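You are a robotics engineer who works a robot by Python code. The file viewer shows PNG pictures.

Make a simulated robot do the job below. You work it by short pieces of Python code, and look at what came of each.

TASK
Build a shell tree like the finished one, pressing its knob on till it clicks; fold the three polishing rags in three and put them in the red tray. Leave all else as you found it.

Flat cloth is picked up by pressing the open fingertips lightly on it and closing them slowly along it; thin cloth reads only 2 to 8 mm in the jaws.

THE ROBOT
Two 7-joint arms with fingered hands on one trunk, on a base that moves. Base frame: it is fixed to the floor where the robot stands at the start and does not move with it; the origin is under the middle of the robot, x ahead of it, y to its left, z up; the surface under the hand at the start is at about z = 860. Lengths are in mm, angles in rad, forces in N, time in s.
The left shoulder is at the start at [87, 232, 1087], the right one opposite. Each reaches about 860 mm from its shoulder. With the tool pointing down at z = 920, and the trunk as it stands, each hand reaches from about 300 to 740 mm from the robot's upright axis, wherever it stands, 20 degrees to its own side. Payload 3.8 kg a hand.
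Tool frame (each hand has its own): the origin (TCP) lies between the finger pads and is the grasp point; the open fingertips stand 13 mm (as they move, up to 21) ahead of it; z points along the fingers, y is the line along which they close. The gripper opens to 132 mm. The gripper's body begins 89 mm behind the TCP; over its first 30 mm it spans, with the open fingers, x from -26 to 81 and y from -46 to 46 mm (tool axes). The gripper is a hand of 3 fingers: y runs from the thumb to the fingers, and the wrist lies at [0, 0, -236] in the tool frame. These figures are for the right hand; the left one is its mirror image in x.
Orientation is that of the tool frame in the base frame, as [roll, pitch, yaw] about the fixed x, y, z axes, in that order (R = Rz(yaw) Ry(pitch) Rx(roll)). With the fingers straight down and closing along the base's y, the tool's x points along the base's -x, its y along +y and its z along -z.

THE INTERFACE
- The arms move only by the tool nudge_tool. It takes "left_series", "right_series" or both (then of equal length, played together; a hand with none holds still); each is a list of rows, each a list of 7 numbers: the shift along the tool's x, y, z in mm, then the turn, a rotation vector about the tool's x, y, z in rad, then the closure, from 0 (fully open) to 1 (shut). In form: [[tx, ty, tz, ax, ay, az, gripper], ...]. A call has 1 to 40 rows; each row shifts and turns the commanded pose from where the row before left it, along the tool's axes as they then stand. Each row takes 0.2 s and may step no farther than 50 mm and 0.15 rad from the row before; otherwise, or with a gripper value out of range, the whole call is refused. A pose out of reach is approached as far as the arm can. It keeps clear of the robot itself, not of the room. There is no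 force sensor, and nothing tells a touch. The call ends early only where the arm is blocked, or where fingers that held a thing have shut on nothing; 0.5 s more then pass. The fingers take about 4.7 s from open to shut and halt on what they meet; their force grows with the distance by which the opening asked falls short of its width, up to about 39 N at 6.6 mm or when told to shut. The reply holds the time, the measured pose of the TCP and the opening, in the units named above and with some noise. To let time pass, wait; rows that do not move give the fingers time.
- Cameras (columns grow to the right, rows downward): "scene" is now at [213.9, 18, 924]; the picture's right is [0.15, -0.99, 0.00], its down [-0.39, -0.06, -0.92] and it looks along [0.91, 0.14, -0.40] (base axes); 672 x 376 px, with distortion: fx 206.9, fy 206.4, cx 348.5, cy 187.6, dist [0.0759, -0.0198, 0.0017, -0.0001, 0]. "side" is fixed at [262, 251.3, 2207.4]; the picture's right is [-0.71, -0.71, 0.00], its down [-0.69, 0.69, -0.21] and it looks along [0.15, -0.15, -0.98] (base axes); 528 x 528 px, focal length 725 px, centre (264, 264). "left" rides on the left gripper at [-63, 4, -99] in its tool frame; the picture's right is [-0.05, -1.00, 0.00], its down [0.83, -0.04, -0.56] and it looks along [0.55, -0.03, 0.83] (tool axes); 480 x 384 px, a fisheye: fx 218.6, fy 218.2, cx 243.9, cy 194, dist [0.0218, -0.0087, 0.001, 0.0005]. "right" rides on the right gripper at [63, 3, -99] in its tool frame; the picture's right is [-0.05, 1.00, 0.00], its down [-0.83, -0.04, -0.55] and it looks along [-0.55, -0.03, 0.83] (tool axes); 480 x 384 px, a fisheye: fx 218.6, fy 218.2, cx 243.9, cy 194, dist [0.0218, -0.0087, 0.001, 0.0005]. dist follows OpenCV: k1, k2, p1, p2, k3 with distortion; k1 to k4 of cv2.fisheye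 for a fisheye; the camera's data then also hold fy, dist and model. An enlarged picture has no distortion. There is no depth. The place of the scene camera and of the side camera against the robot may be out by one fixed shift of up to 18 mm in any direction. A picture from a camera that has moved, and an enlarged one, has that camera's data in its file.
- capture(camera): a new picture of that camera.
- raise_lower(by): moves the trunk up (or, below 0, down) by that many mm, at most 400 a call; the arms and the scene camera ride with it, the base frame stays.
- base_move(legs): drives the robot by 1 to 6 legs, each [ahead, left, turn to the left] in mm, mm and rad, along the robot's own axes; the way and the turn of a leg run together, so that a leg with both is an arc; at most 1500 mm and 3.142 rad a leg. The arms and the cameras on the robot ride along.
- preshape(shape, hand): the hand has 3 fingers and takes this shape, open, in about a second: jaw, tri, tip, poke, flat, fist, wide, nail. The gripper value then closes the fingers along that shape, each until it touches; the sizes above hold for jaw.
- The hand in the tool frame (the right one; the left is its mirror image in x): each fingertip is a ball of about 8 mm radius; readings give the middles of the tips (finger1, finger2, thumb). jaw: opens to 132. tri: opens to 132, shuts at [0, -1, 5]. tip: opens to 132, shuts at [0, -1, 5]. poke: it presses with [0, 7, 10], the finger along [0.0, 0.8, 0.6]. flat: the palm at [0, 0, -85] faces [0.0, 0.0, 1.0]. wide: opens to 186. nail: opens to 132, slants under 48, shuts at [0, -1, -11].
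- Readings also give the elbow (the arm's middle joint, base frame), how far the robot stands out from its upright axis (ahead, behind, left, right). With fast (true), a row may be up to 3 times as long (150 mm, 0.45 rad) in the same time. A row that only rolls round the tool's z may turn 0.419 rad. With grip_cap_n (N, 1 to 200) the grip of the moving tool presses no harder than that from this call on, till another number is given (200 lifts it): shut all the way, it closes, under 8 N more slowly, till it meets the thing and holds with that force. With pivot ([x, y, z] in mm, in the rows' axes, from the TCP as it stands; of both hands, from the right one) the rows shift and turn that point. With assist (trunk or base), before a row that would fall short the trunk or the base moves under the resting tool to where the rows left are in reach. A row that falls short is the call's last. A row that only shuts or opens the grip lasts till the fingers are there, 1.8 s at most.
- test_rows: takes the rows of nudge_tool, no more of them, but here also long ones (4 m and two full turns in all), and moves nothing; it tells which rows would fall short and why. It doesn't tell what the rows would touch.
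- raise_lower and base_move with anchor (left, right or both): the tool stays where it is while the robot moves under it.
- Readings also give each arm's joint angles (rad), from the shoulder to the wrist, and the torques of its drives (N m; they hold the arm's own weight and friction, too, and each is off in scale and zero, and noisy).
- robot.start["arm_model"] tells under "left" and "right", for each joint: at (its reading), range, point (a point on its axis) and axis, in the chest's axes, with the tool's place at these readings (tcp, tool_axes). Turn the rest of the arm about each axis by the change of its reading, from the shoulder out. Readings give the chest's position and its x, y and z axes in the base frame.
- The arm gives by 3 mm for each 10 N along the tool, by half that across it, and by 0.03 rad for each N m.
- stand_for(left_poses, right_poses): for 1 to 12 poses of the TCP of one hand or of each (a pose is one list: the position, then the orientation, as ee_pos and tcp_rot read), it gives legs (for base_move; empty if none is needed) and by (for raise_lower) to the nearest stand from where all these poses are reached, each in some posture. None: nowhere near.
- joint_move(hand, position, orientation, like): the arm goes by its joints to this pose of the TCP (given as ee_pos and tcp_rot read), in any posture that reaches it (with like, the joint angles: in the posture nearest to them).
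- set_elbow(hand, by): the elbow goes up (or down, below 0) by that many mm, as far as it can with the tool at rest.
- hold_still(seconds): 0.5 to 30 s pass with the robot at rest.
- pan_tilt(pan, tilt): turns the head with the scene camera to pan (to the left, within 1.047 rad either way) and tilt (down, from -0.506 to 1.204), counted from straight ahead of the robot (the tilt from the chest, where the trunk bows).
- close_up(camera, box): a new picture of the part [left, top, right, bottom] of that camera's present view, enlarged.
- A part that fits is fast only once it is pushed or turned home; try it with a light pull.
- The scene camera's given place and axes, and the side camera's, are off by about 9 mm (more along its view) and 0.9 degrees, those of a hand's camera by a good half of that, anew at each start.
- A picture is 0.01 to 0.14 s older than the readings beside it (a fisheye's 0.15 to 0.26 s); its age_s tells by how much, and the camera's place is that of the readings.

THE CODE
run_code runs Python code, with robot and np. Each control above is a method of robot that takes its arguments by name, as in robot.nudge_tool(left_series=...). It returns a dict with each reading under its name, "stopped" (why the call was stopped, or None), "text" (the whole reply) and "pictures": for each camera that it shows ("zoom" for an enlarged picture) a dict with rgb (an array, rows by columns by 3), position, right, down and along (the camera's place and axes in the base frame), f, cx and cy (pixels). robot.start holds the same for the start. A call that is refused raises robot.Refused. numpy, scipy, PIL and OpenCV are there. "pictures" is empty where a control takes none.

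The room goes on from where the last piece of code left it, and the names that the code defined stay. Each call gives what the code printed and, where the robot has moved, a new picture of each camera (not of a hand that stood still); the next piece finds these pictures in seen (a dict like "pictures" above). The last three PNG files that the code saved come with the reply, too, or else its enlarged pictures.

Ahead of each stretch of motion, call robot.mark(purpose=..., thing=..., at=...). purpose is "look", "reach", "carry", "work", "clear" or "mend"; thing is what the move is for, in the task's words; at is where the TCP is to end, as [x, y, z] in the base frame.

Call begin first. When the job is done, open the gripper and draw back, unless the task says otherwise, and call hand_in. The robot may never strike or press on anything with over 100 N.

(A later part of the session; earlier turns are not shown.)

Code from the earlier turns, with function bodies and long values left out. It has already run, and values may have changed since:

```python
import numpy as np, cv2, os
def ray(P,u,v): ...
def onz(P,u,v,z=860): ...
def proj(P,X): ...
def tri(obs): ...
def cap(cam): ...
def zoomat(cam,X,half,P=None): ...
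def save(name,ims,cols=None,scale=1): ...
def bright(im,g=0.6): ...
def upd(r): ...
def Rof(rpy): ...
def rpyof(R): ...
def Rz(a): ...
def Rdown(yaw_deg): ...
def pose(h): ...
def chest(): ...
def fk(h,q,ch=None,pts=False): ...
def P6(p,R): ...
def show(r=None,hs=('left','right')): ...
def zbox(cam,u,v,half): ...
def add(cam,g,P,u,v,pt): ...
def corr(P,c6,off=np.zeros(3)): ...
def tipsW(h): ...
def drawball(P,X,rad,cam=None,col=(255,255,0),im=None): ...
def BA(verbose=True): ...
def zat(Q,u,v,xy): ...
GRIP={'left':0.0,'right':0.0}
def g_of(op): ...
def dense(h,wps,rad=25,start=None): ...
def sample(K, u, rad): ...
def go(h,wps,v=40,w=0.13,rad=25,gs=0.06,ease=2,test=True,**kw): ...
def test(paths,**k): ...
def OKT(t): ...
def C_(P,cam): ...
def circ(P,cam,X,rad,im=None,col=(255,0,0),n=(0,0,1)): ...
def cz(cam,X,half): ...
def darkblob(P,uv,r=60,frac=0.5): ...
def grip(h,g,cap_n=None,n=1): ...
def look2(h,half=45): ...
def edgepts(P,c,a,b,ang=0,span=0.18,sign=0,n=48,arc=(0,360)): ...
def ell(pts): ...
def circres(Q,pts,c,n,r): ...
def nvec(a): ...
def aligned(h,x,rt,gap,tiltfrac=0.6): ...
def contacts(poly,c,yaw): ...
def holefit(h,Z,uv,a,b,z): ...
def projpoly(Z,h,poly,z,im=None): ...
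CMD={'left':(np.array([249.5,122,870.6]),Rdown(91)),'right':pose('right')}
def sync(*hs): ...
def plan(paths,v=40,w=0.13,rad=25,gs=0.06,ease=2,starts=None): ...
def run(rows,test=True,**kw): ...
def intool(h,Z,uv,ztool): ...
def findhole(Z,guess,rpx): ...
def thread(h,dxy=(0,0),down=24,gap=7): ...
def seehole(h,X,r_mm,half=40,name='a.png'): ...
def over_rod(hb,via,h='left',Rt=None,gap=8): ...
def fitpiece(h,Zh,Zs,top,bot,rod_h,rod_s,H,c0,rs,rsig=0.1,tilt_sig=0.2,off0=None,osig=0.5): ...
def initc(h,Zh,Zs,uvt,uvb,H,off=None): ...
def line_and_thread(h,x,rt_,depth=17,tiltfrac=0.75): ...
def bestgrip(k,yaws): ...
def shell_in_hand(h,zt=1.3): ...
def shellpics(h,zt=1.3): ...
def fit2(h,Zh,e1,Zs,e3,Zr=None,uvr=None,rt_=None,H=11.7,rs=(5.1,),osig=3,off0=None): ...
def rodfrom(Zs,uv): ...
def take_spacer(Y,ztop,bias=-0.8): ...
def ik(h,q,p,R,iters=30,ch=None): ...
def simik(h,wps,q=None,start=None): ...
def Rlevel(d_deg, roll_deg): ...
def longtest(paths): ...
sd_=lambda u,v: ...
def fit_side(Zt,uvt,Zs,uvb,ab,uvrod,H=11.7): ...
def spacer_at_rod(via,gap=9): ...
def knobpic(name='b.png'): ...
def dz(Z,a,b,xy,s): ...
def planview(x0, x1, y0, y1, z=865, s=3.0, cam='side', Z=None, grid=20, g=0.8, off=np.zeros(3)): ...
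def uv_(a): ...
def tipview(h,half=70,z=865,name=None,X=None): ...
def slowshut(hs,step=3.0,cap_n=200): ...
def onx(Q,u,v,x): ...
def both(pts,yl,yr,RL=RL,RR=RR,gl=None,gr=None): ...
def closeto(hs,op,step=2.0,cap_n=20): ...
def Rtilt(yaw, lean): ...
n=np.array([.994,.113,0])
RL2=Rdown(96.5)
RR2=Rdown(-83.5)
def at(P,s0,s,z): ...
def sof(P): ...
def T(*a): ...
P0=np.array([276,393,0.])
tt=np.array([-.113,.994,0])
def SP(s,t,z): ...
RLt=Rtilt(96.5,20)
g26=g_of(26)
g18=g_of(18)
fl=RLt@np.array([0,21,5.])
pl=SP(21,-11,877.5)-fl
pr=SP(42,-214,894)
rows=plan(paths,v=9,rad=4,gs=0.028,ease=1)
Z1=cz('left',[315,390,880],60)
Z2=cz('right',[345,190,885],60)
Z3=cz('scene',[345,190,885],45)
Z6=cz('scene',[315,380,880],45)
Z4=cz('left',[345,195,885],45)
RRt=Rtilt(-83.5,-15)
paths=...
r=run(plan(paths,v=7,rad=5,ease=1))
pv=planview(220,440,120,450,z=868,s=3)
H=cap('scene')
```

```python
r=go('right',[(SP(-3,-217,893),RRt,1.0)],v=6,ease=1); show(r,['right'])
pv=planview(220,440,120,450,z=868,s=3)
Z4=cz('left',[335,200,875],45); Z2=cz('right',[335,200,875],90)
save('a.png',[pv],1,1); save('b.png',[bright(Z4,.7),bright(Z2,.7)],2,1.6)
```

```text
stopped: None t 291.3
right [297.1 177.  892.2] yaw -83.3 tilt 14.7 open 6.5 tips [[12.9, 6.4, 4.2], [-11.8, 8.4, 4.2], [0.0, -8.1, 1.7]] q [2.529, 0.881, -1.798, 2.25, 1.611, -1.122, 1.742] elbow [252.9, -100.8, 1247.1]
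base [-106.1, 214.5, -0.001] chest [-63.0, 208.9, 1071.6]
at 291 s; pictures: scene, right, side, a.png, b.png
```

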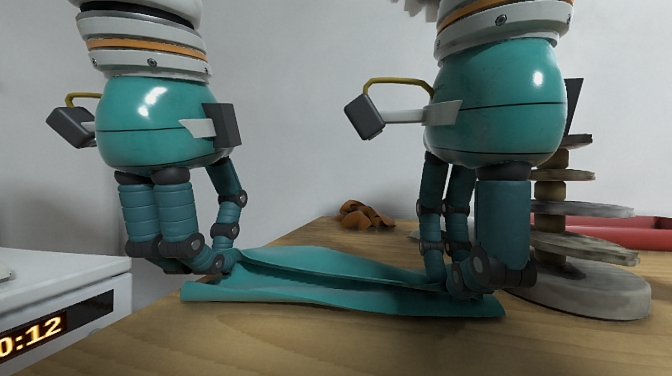

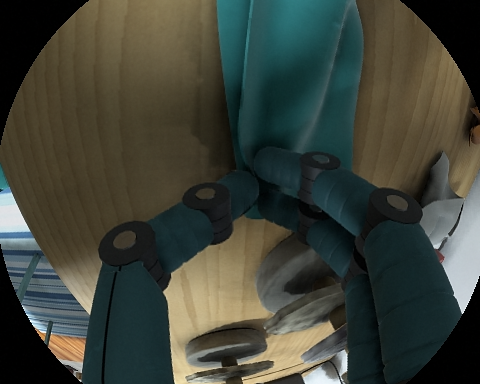

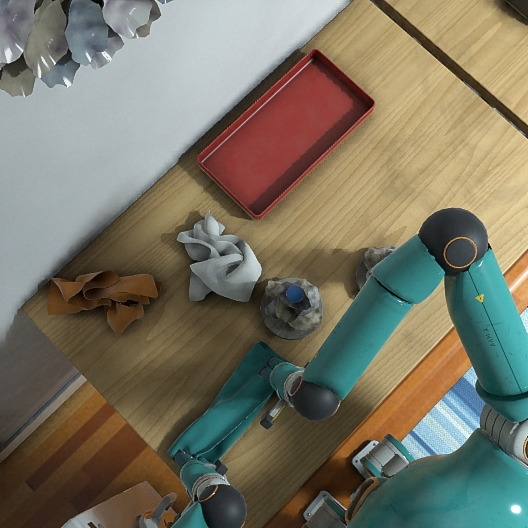

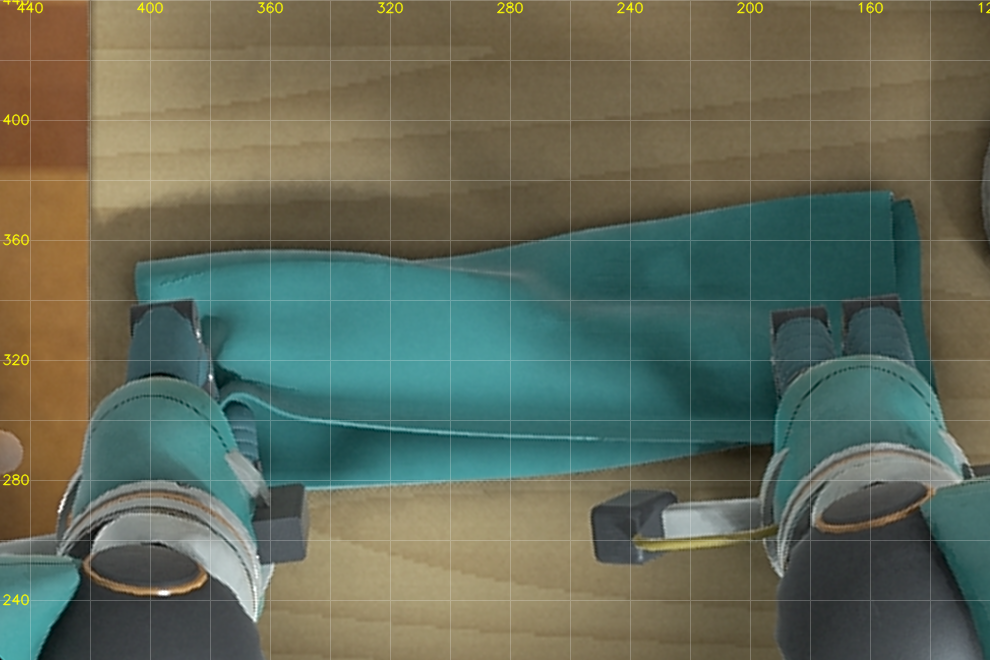

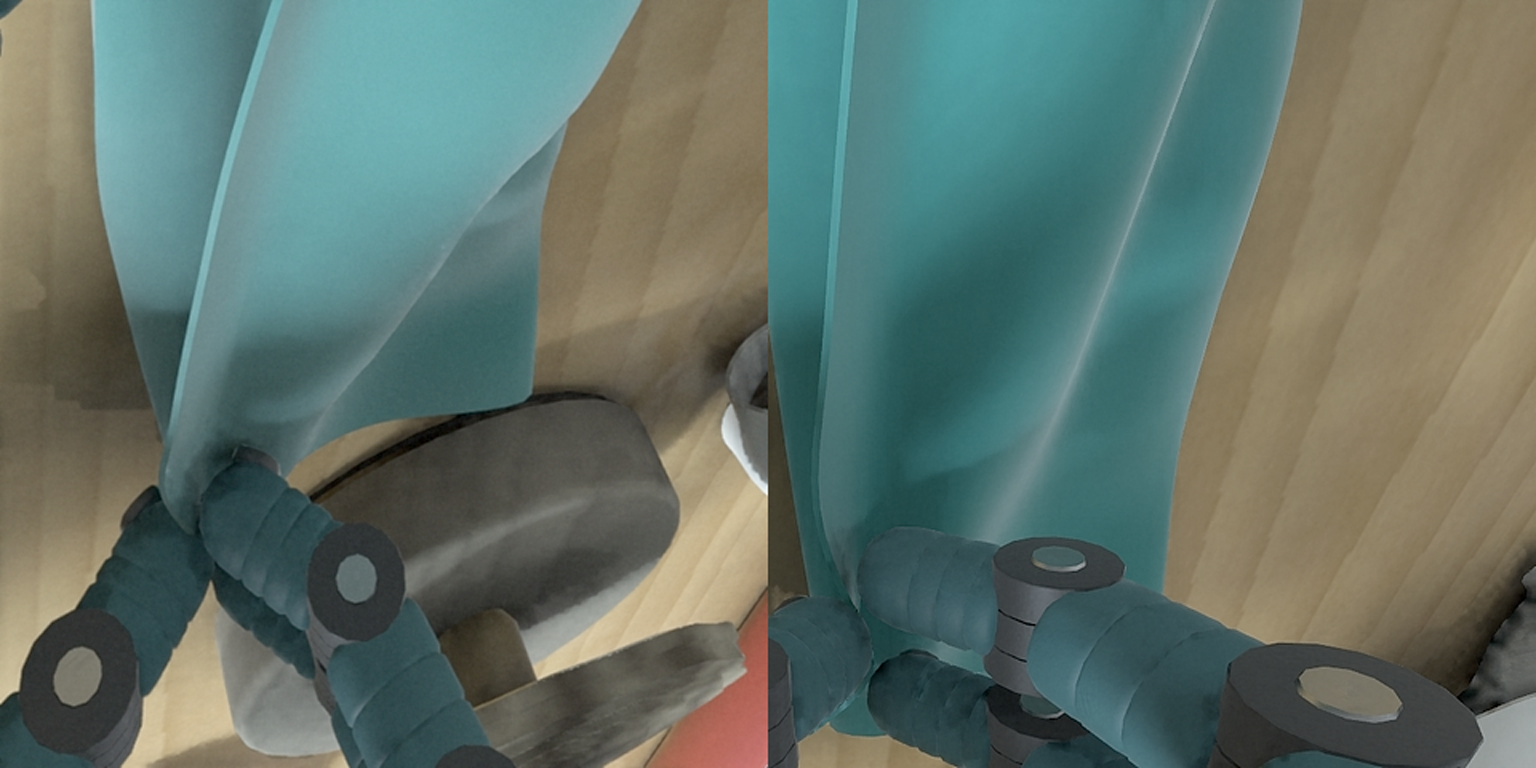

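```python
g40=g_of(40)
robot.mark(purpose='clear',thing='teal polishing rag (let go of the second flap)',at=SP(20,-11,935).tolist())
paths={'left':[(SP(21,-11,896),Rtilt(96.5,14),g_of(30)),(SP(15,-11,935),RL2,g40)],'right':[(SP(0,-217,893),Rtilt(-83.5,-10),g_of(30)),(SP(0,-212,935),RR2,g40)]}
r=run(plan(paths,v=12,rad=5,gs=0.045,ease=1)); show(r,['left','right'])
pv=planview(220,440,120,450,z=868,s=3)
H=cap('scene')
save('a.png',[pv],1,1); save('b.png',[bright(cap('left'),.7),bright(cap('right'),.7)],2,2); save('c.png',[H['rgb']],1,2)
for h in('left','right'): print([j['range'] for j in robot.start['arm_model'][h]['joints']] if 'joints' in robot.start['arm_model'][h] else robot.start['arm_model'][h].keys())
```

```text
left measured - commanded [-0.2 -0.6  1.5] ang 0.003
stopped: None t 293.8
left [292.  383.2 936.5] yaw 96.5 tilt 0.1 open 39.1 tips [[-11.5, 27.9, 5.5], [12.1, 27.9, 5.6], [0.3, -29.7, 3.8]] q [2.487, 1.361, -1.761, 2.231, -1.189, 1.349, 1.393] elbow [180.9, 655.0, 1228.0]
right [299.6 183.1 934.6] yaw -83.3 tilt 0.1 open 40.1 tips [[11.1, 28.2, 5.4], [-12.7, 28.7, 5.1], [-0.7, -28.2, 4.2]] q [2.515, 0.887, -1.709, 1.993, 2.016, -1.267, 1.388] elbow [253.1, -102.1, 1246.8]
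base [-106.2, 214.5, -0.001] chest [-63.2, 209.0, 1072.8]
dict_keys(['at', 'range', 'point', 'axis', 'slides', 'tcp', 'tool_axes'])
dict_keys(['at', 'range', 'point', 'axis', 'slides', 'tcp', 'tool_axes'])
at 294 s; pictures: scene, right, left, side, a.png, b.png, c.png
```

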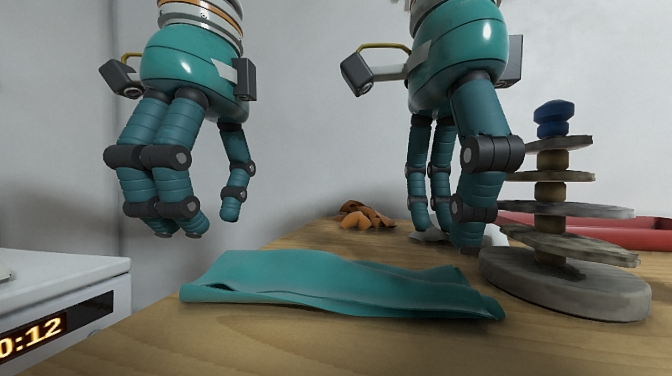

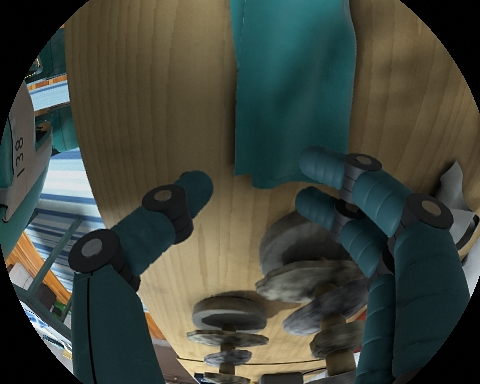

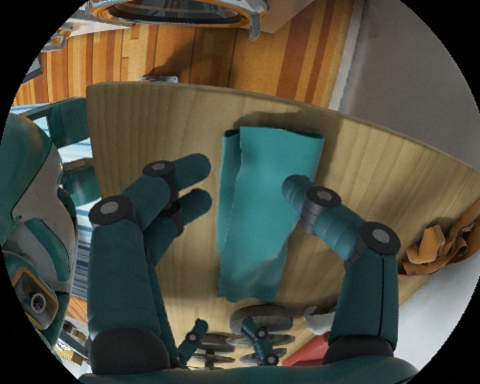

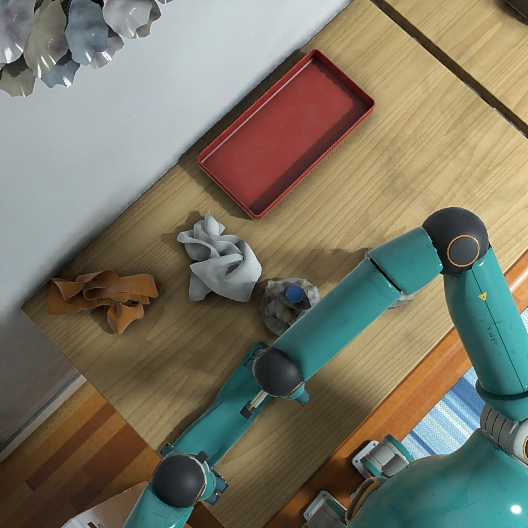

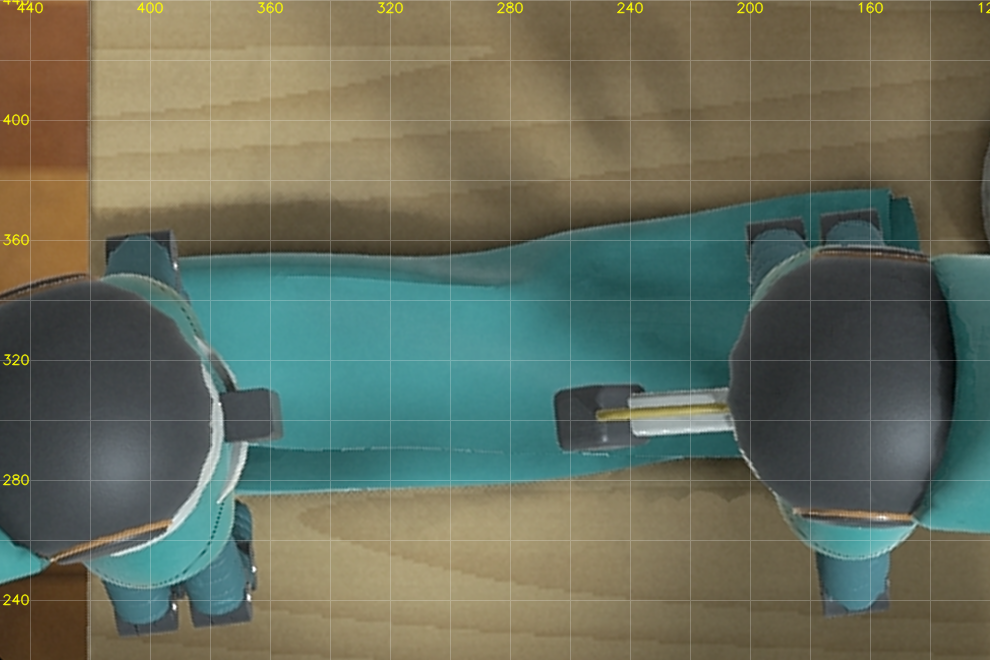

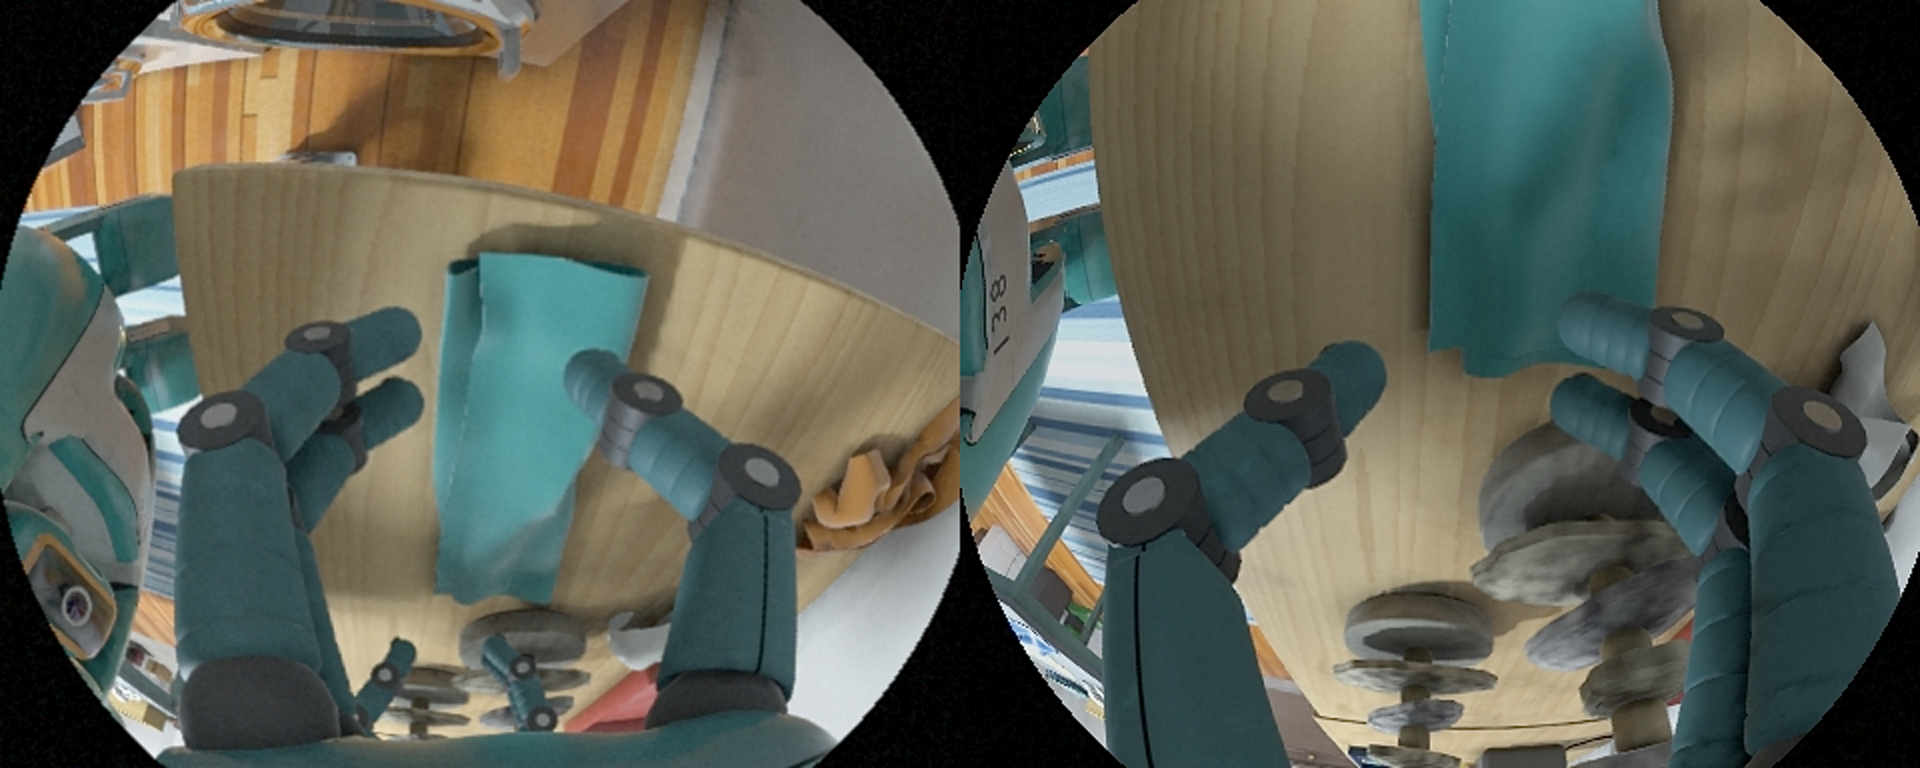

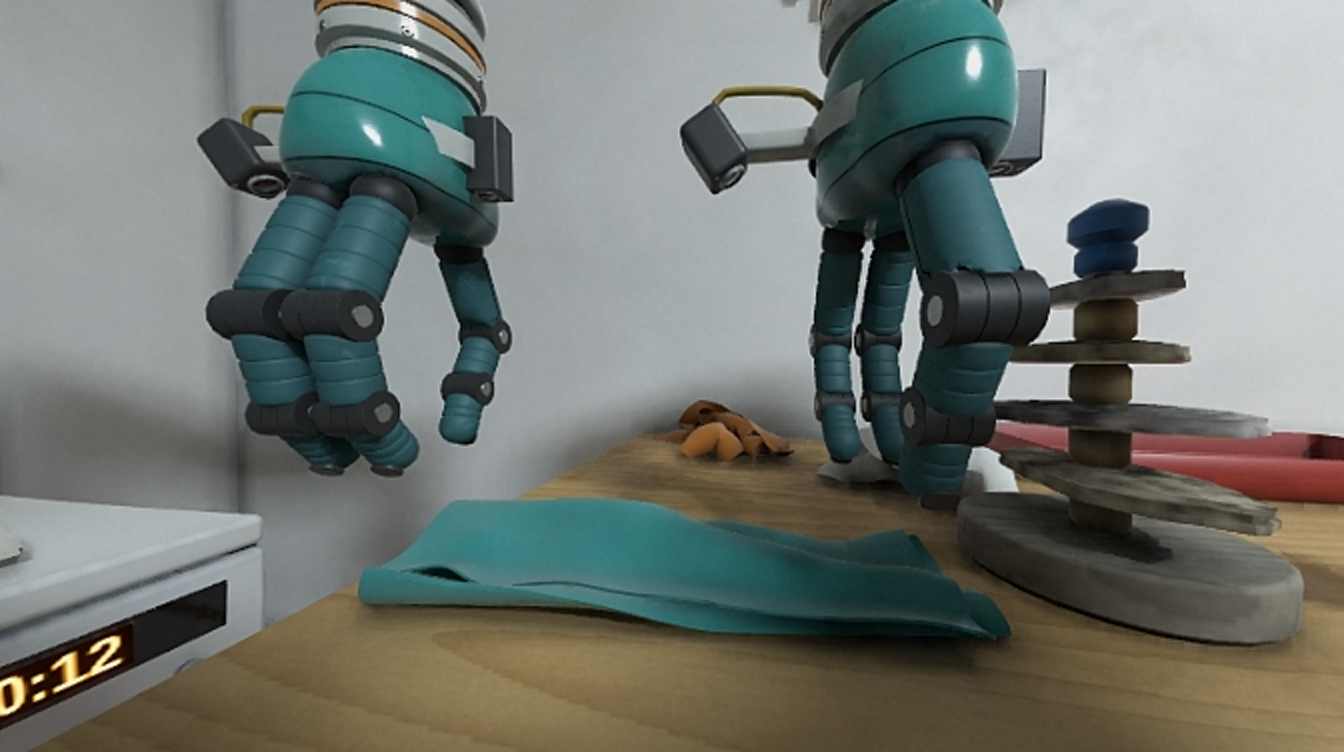

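```python
for h in('left','right'): print(np.round(robot.start['arm_model'][h]['range'],2).tolist())
a=planview(250,380,340,440,z=870,s=5,cam='left',grid=10); b=planview(270,400,110,210,z=868,s=5,cam='right',grid=10)
Z1=cz('left',[315,400,872],55)
save('a.png',[a,b,bright(Z1,.7)],3,1)
g32=g_of(32)
for yw in (180,6.5):
    print(yw); 
    wps=[(np.array([305,388,925.]),Rdown((96.5+yw)/2),g32),(np.array([314,389,900.]),Rdown(yw),g32),(np.array([314,389,872.]),Rdown(yw),g32),(np.array([310,425,880.]),Rdown(yw),g32),(np.array([400,390,1130.]),Rdown(yw),g32)]
    longtest({'left':wps})
wps=[(np.array([315,200,925.]),Rdown(-40),g32),(np.array([330,205,900.]),Rdown(5),g32),(np.array([330,205,872.]),Rdown(5),g32),(np.array([400,190,1130.]),Rdown(0),g32)]
longtest({'right':wps})
```

```text
[[-1.15, 2.97], [-0.4, 2.57], [-2.57, 2.57], [0.03, 2.51], [-2.86, 2.86], [-2.01, 2.01], [-3.0, 3.0]]
[[-1.15, 2.97], [-0.4, 2.57], [-2.57, 2.57], [0.03, 2.51], [-2.86, 2.86], [-2.01, 2.01], [-3.0, 3.0]]
180
every row is in reach
left fingertips at the last pose, as now bent (base frame): [[387.0, 361.0, 1126.0], [411.0, 360.0, 1126.0], [399.0, 417.0, 1127.0]]
6.5
every row is in reach
left fingertips at the last pose, as now bent (base frame): [[408.0, 418.0, 1126.0], [384.0, 415.0, 1126.0], [403.0, 360.0, 1127.0]]
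every row is in reach
right fingertips at the last pose, as now bent (base frame): [[388.0, 218.0, 1124.0], [412.0, 218.0, 1124.0], [400.0, 161.0, 1125.0]]
at 294 s; pictures: scene, side, a.png
```

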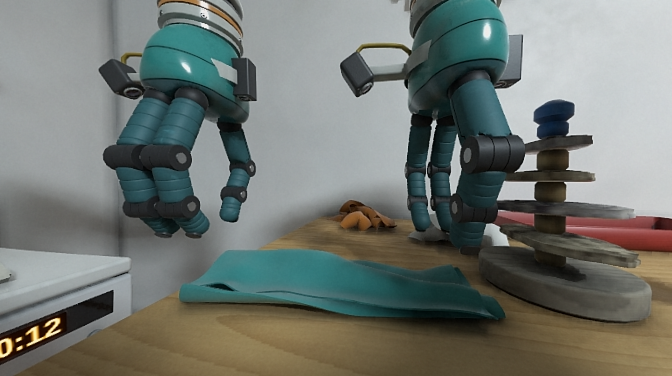

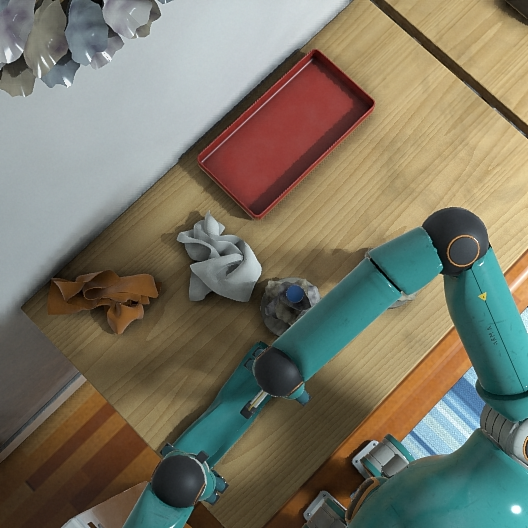

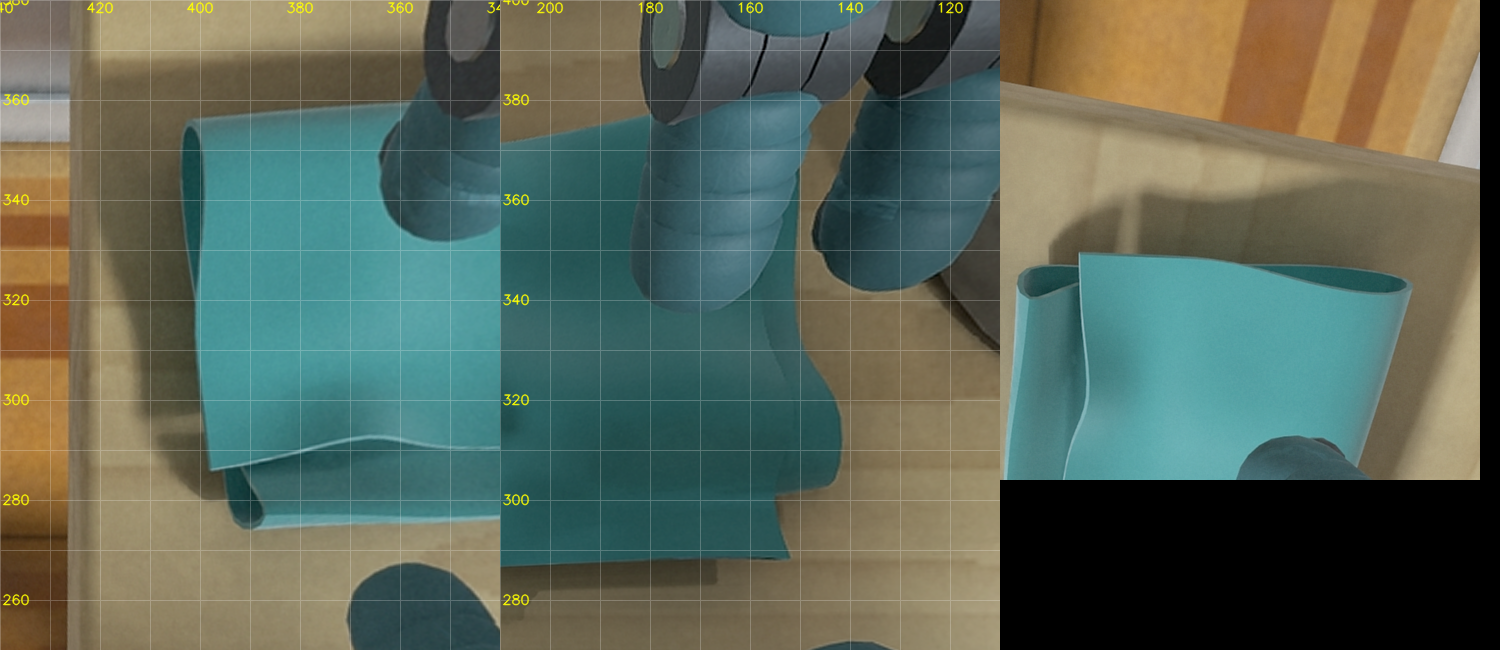

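```python
RLe=Rtilt(184,-3); RRe=Rtilt(5,-3)
# reach check for the tray, as seen from the present stand
longtest({'left':[(np.array([314,389,900.]),Rdown(140),g32),(np.array([400,390,1130.]),Rdown(180),g32),(np.array([560,320,1000.]),Rdown(180),g32),(np.array([560,320,885.]),Rdown(180),g32)],
          'right':[(np.array([330,205,930.]),Rdown(-40),g32),(np.array([400,190,1130.]),Rdown(0),g32),(np.array([560,110,1000.]),Rdown(0),g32),(np.array([560,110,885.]),Rdown(0),g32)]})
robot.mark(purpose='reach',thing='folded teal rag (its two ends)',at=[316,389,872])
paths={'left':[(np.array([311,388,915.]),Rtilt(178,-3),g32),(np.array([316,389,897.]),RLe,g32),(np.array([316,389,871.5]),RLe,g32)],
       'right':[(np.array([318,205,932.]),Rtilt(-5,-3),g32),(np.array([322,208,924.]),RRe,g32),(np.array([324,210,918.]),RRe,g32)]}
r=run(plan(paths,v=12,w=0.2,rad=8,gs=0.045,ease=1)); show(r,['left','right'])
Z1=cz('left',[316,389,868],80);Z6=cz('scene',[316,389,878],55)
save('a.png',[bright(z,.7) for z in (Z1,Z6)],2,1.4)
```

```text
every row is in reach
left fingertips at the last pose, as now bent (base frame): [[547.0, 290.0, 881.0], [571.0, 290.0, 881.0], [559.0, 347.0, 882.0]]
right fingertips at the last pose, as now bent (base frame): [[548.0, 138.0, 879.0], [572.0, 138.0, 879.0], [560.0, 81.0, 880.0]]
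Traceback (most recent call last):
  File "code134", line 8, in <module>
    r=run(plan(paths,v=12,w=0.2,rad=8,gs=0.045,ease=1)); show(r,['left','right'])
  File "code34", line 15, in run
    r=upd(robot.nudge_tool(**a,**kw))
          ~~~~~~~~~~~~~~~~^^^^^^^^^^
Refused: row 2 steps farther than a row can; nothing moved
at 294 s; pictures: scene, side
```

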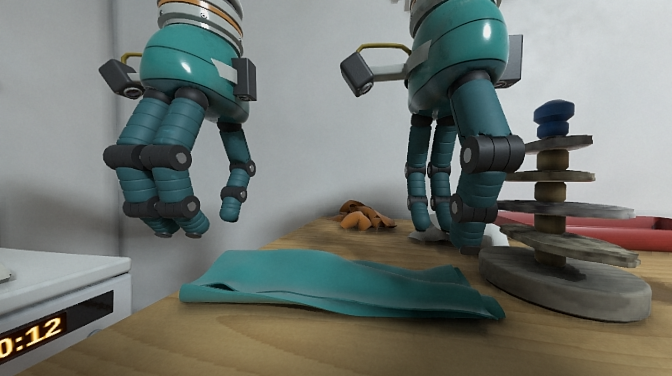

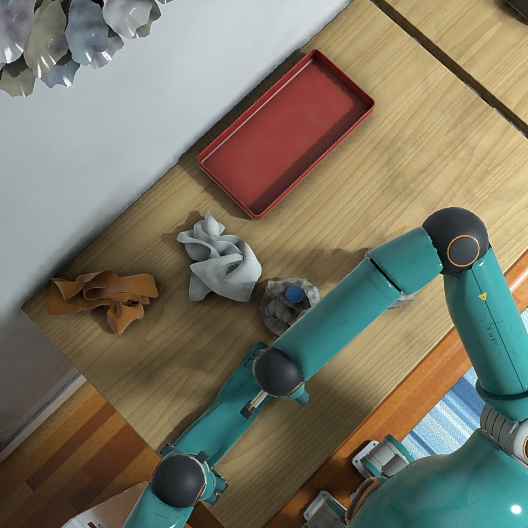

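```python
r=run(plan(paths,v=12,w=0.14,rad=8,gs=0.045,ease=1)); show(r,['left','right'])
Z1=cz('left',[316,389,868],80);Z6=cz('scene',[316,389,878],55)
save('a.png',[bright(z,.7) for z in (Z1,Z6)],2,1.4)
```

```text
left measured - commanded [-0.4 -1.   4.6] ang 0.008
stopped: None t 297.1
left [315.6 388.  876.1] yaw -176.1 tilt 2.9 open 33.3 tips [[-12.5, 23.5, 4.4], [12.3, 23.5, 5.2], [-0.2, -24.6, 4.5]] q [2.468, 1.326, -1.981, 2.196, -1.297, 1.119, 2.852] elbow [191.0, 650.2, 1221.0]
right [324.1 210.3 917. ] yaw 5.0 tilt 3.0 open 34.3 tips [[11.9, 23.8, 5.5], [-11.8, 24.1, 5.3], [0.1, -25.9, 3.8]] q [2.307, 0.824, -1.525, 1.881, 1.888, -1.351, -0.147] elbow [279.9, -95.0, 1194.1]
base [-106.2, 214.5, -0.001] chest [-64.0, 208.7, 1073.5]
at 297 s; pictures: scene, right, left, side, a.png
```

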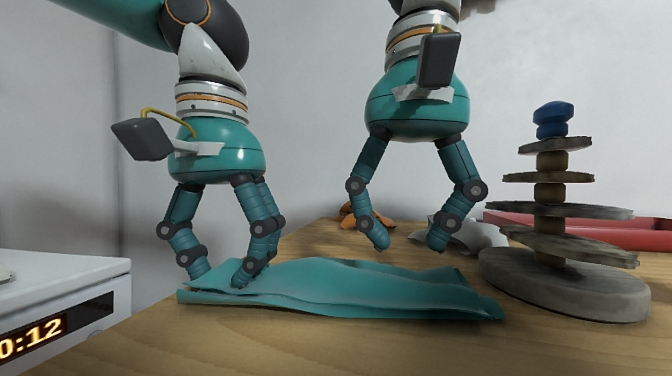

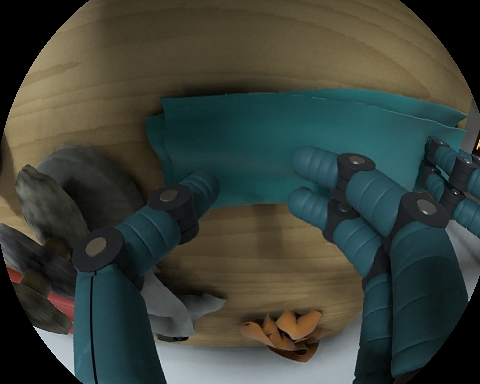

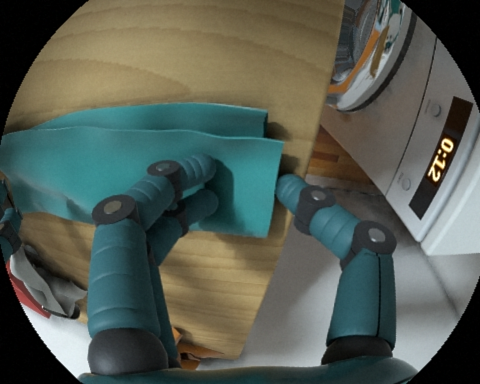

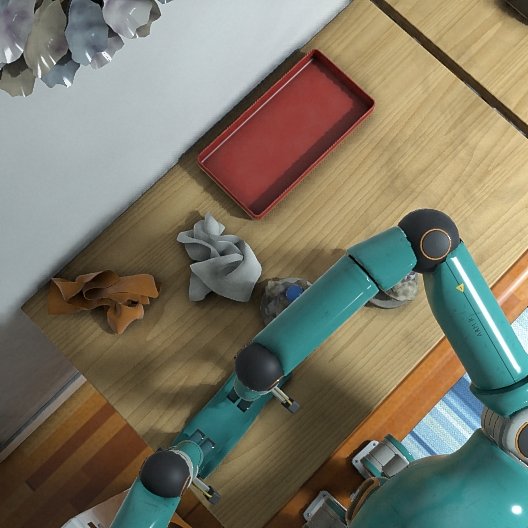

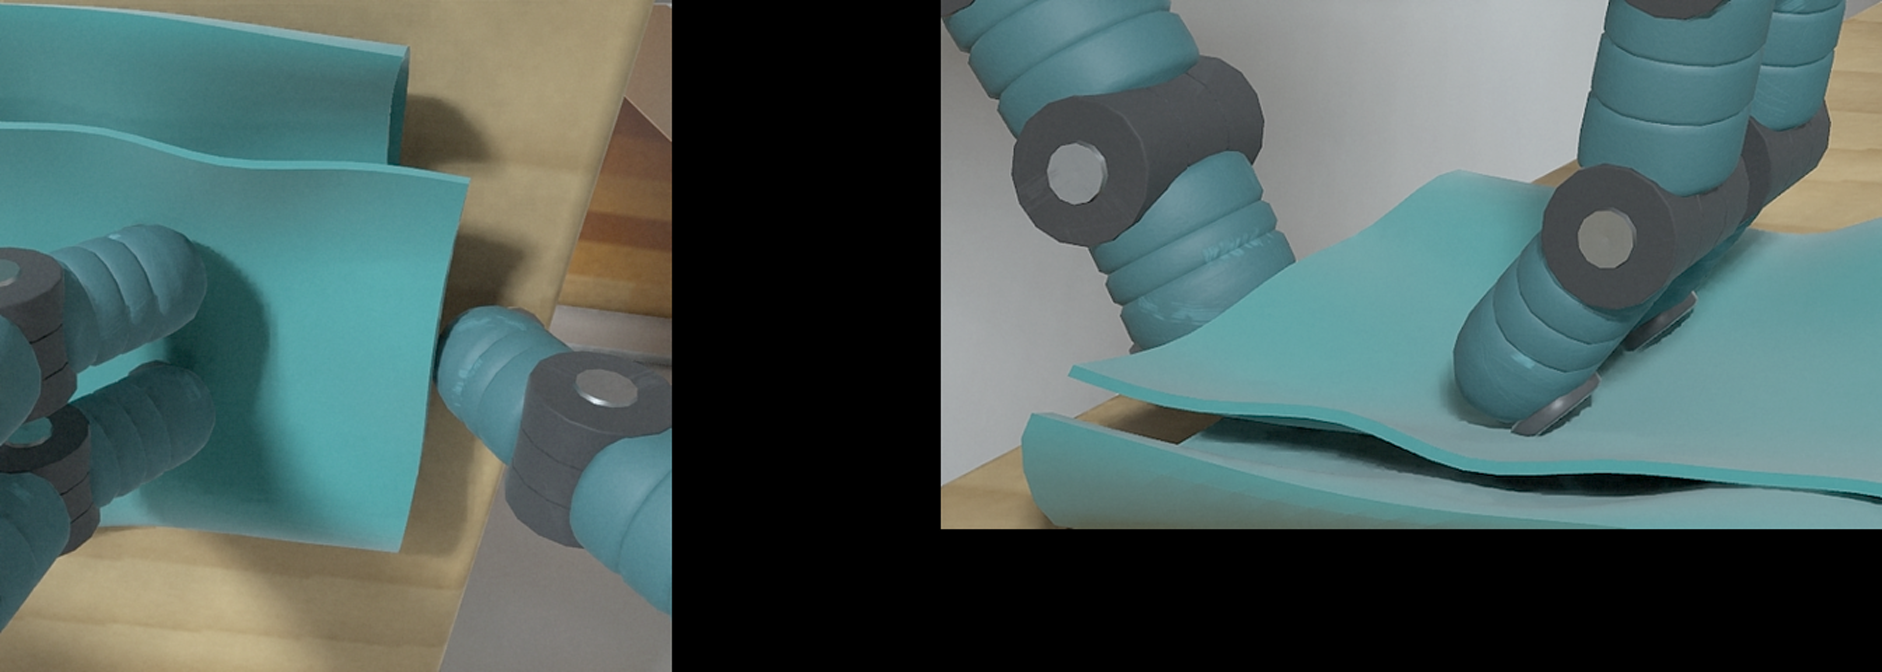

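```python
def pinshut(hs,side,op1=8,step=3.0,cap_n=20,frac=1.0):
    # side[h]=+1: the two fingers stay put, -1: the thumb stays put, 0: the TCP stays put
    n_=int(np.ceil(max((1-GRIP[h])*132 for h in hs)/step)); rows={}
    for h in hs:
        R=CMD[h][1]; d=R[:,1].copy(); d[2]=0; d/=np.linalg.norm(d); dt=R.T@d
        ops=np.linspace((1-GRIP[h])*132,0,n_+1); rows[h]=[]
        for a,b in zip(ops,ops[1:]):
            m=side[h]*frac*(max(a,op1)-max(b,op1))/2
            rows[h].append([float(v) for v in dt*m]+[0,0,0,float(1-b/132)])
        rows[h].append([0,0,0,0,0,0,1.0])
    return run(rows,test=False,grip_cap_n=cap_n)
robot.mark(purpose='reach',thing='folded teal rag (pinch its left end)',at=[316,377,872])
r=pinshut(['left'],{'left':1}); show(r,['left'])
Z1=cz('left',[316,377,868],80);Z6=cz('scene',[316,377,878],55); Z7=cz('right',[316,377,878],55)
save('a.png',[bright(z,.7) for z in (Z1,Z6,Z7)],2,1.4)
```

```text
left measured - commanded [-0.1 -1.   2.9] ang 0.008
stopped: None t 299.8
left [316.7 376.  874.4] yaw -176.2 tilt 2.9 open 6.5 tips [[-11.3, 4.6, 2.3], [12.1, 3.7, 2.6], [-0.2, -6.4, 2.8]] q [2.461, 1.288, -1.967, 2.187, -1.295, 1.11, 2.88] elbow [198.9, 639.9, 1221.9]
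base [-106.1, 214.5, -0.001] chest [-63.6, 208.7, 1073.3]
at 300 s; pictures: scene, left, side, a.png
```

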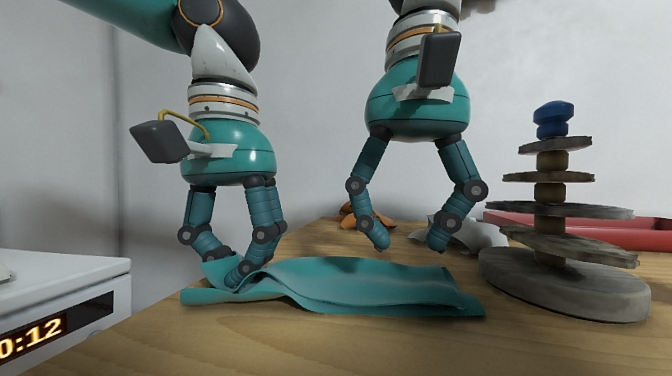

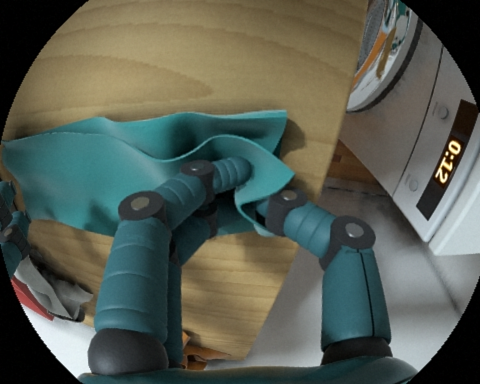

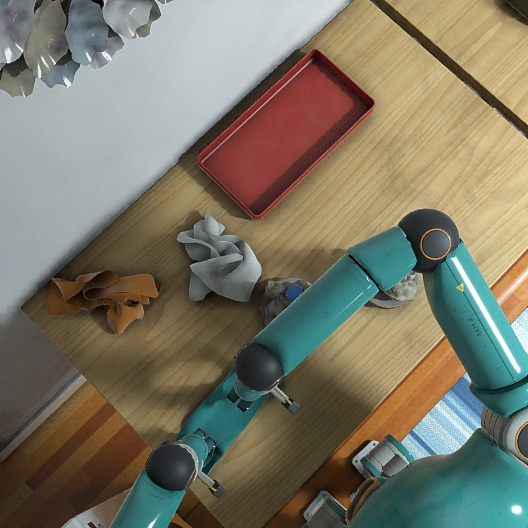

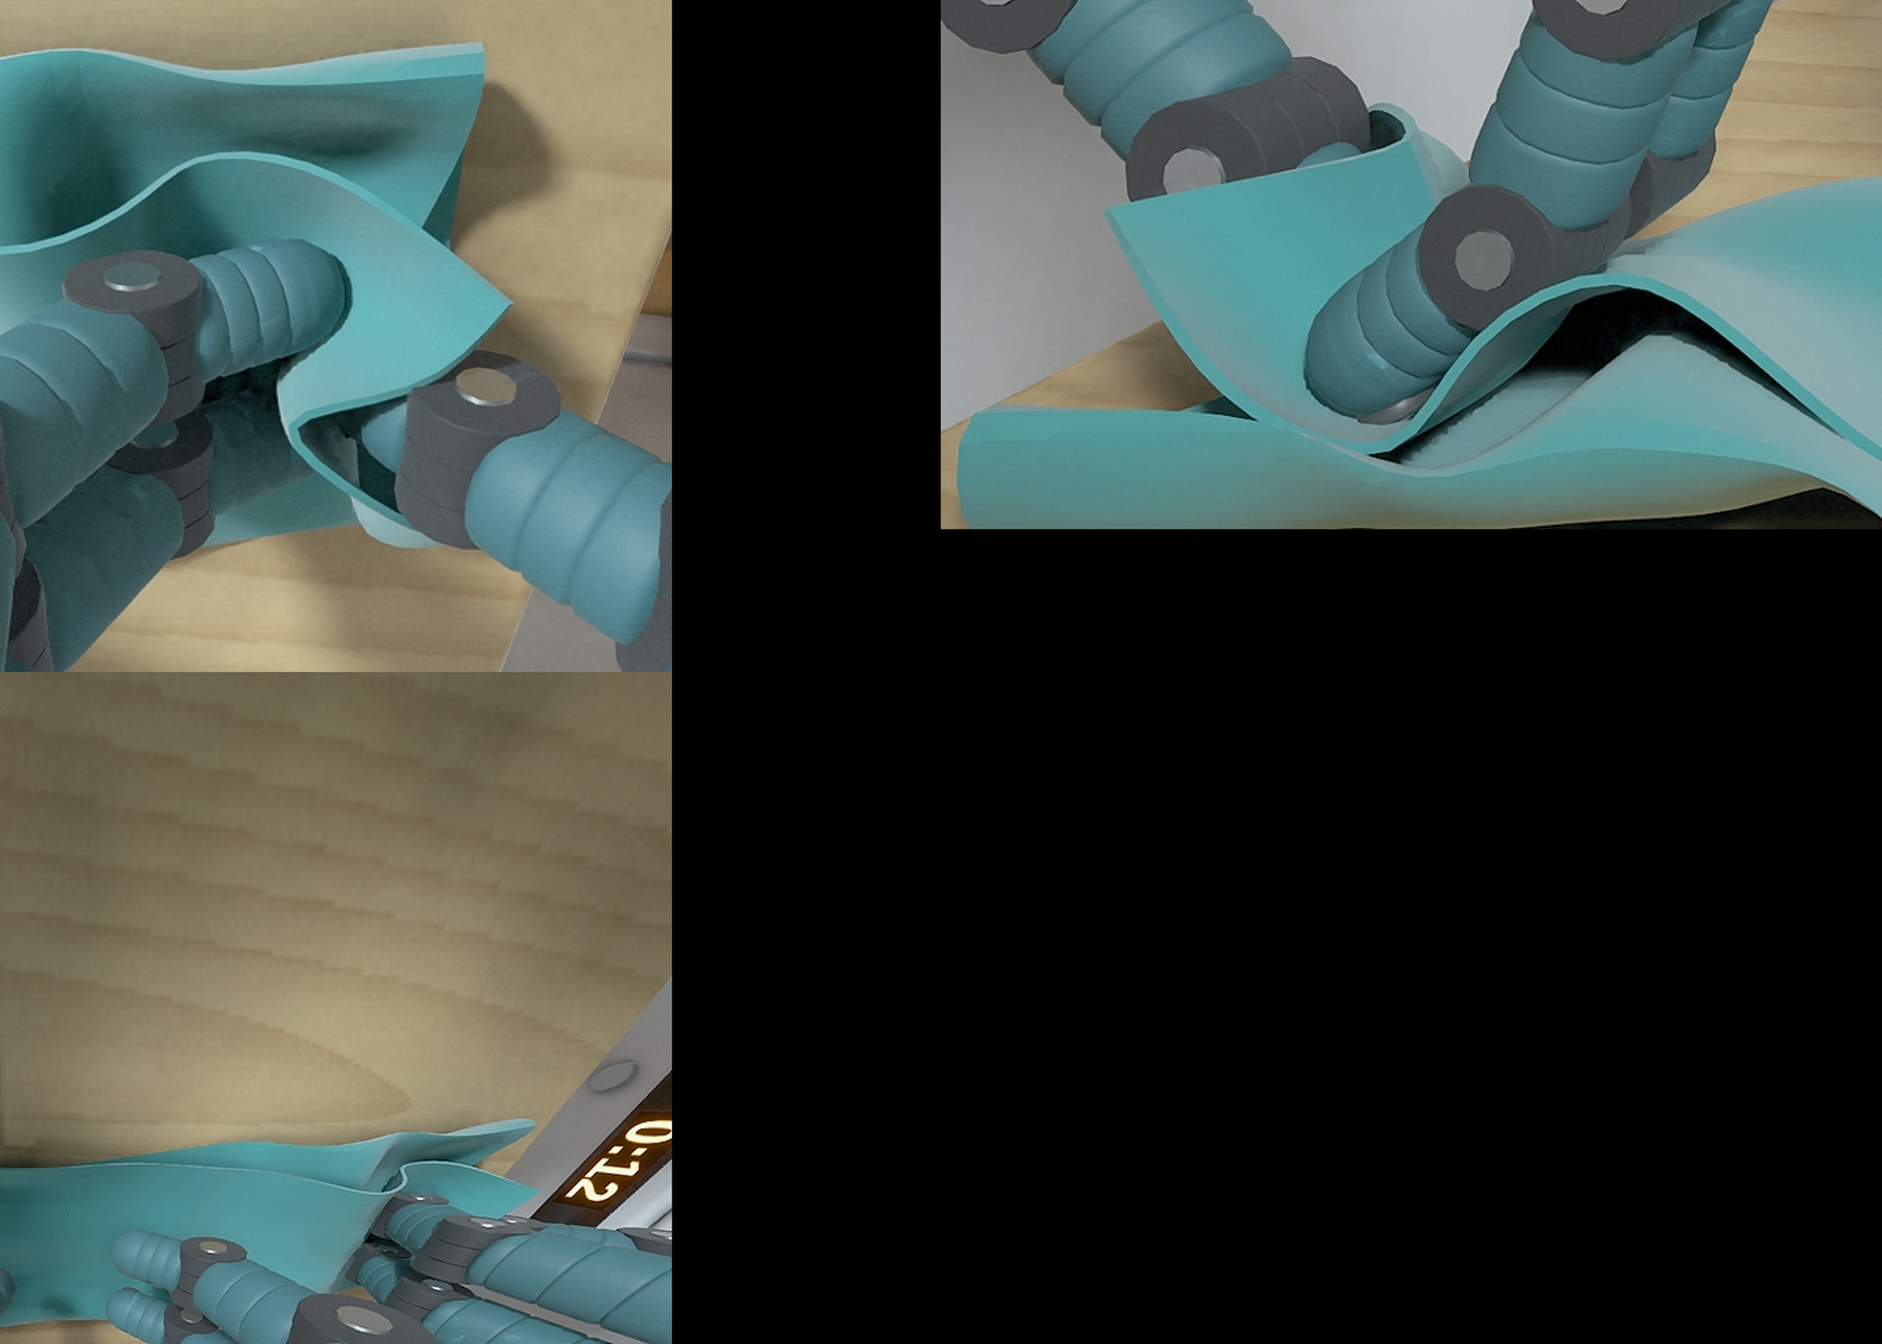

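```python
Z1=cz('left',[322,385,880],40);Z2=cz('left',[300,392,868],40)
pv=planview(220,440,120,450,z=868,s=3)
save('a.png',[bright(Z1,.5),bright(Z2,.5)],2,1.9); save('b.png',[pv],1,1)
```

```text
at 300 s; pictures: a.png, b.png
```

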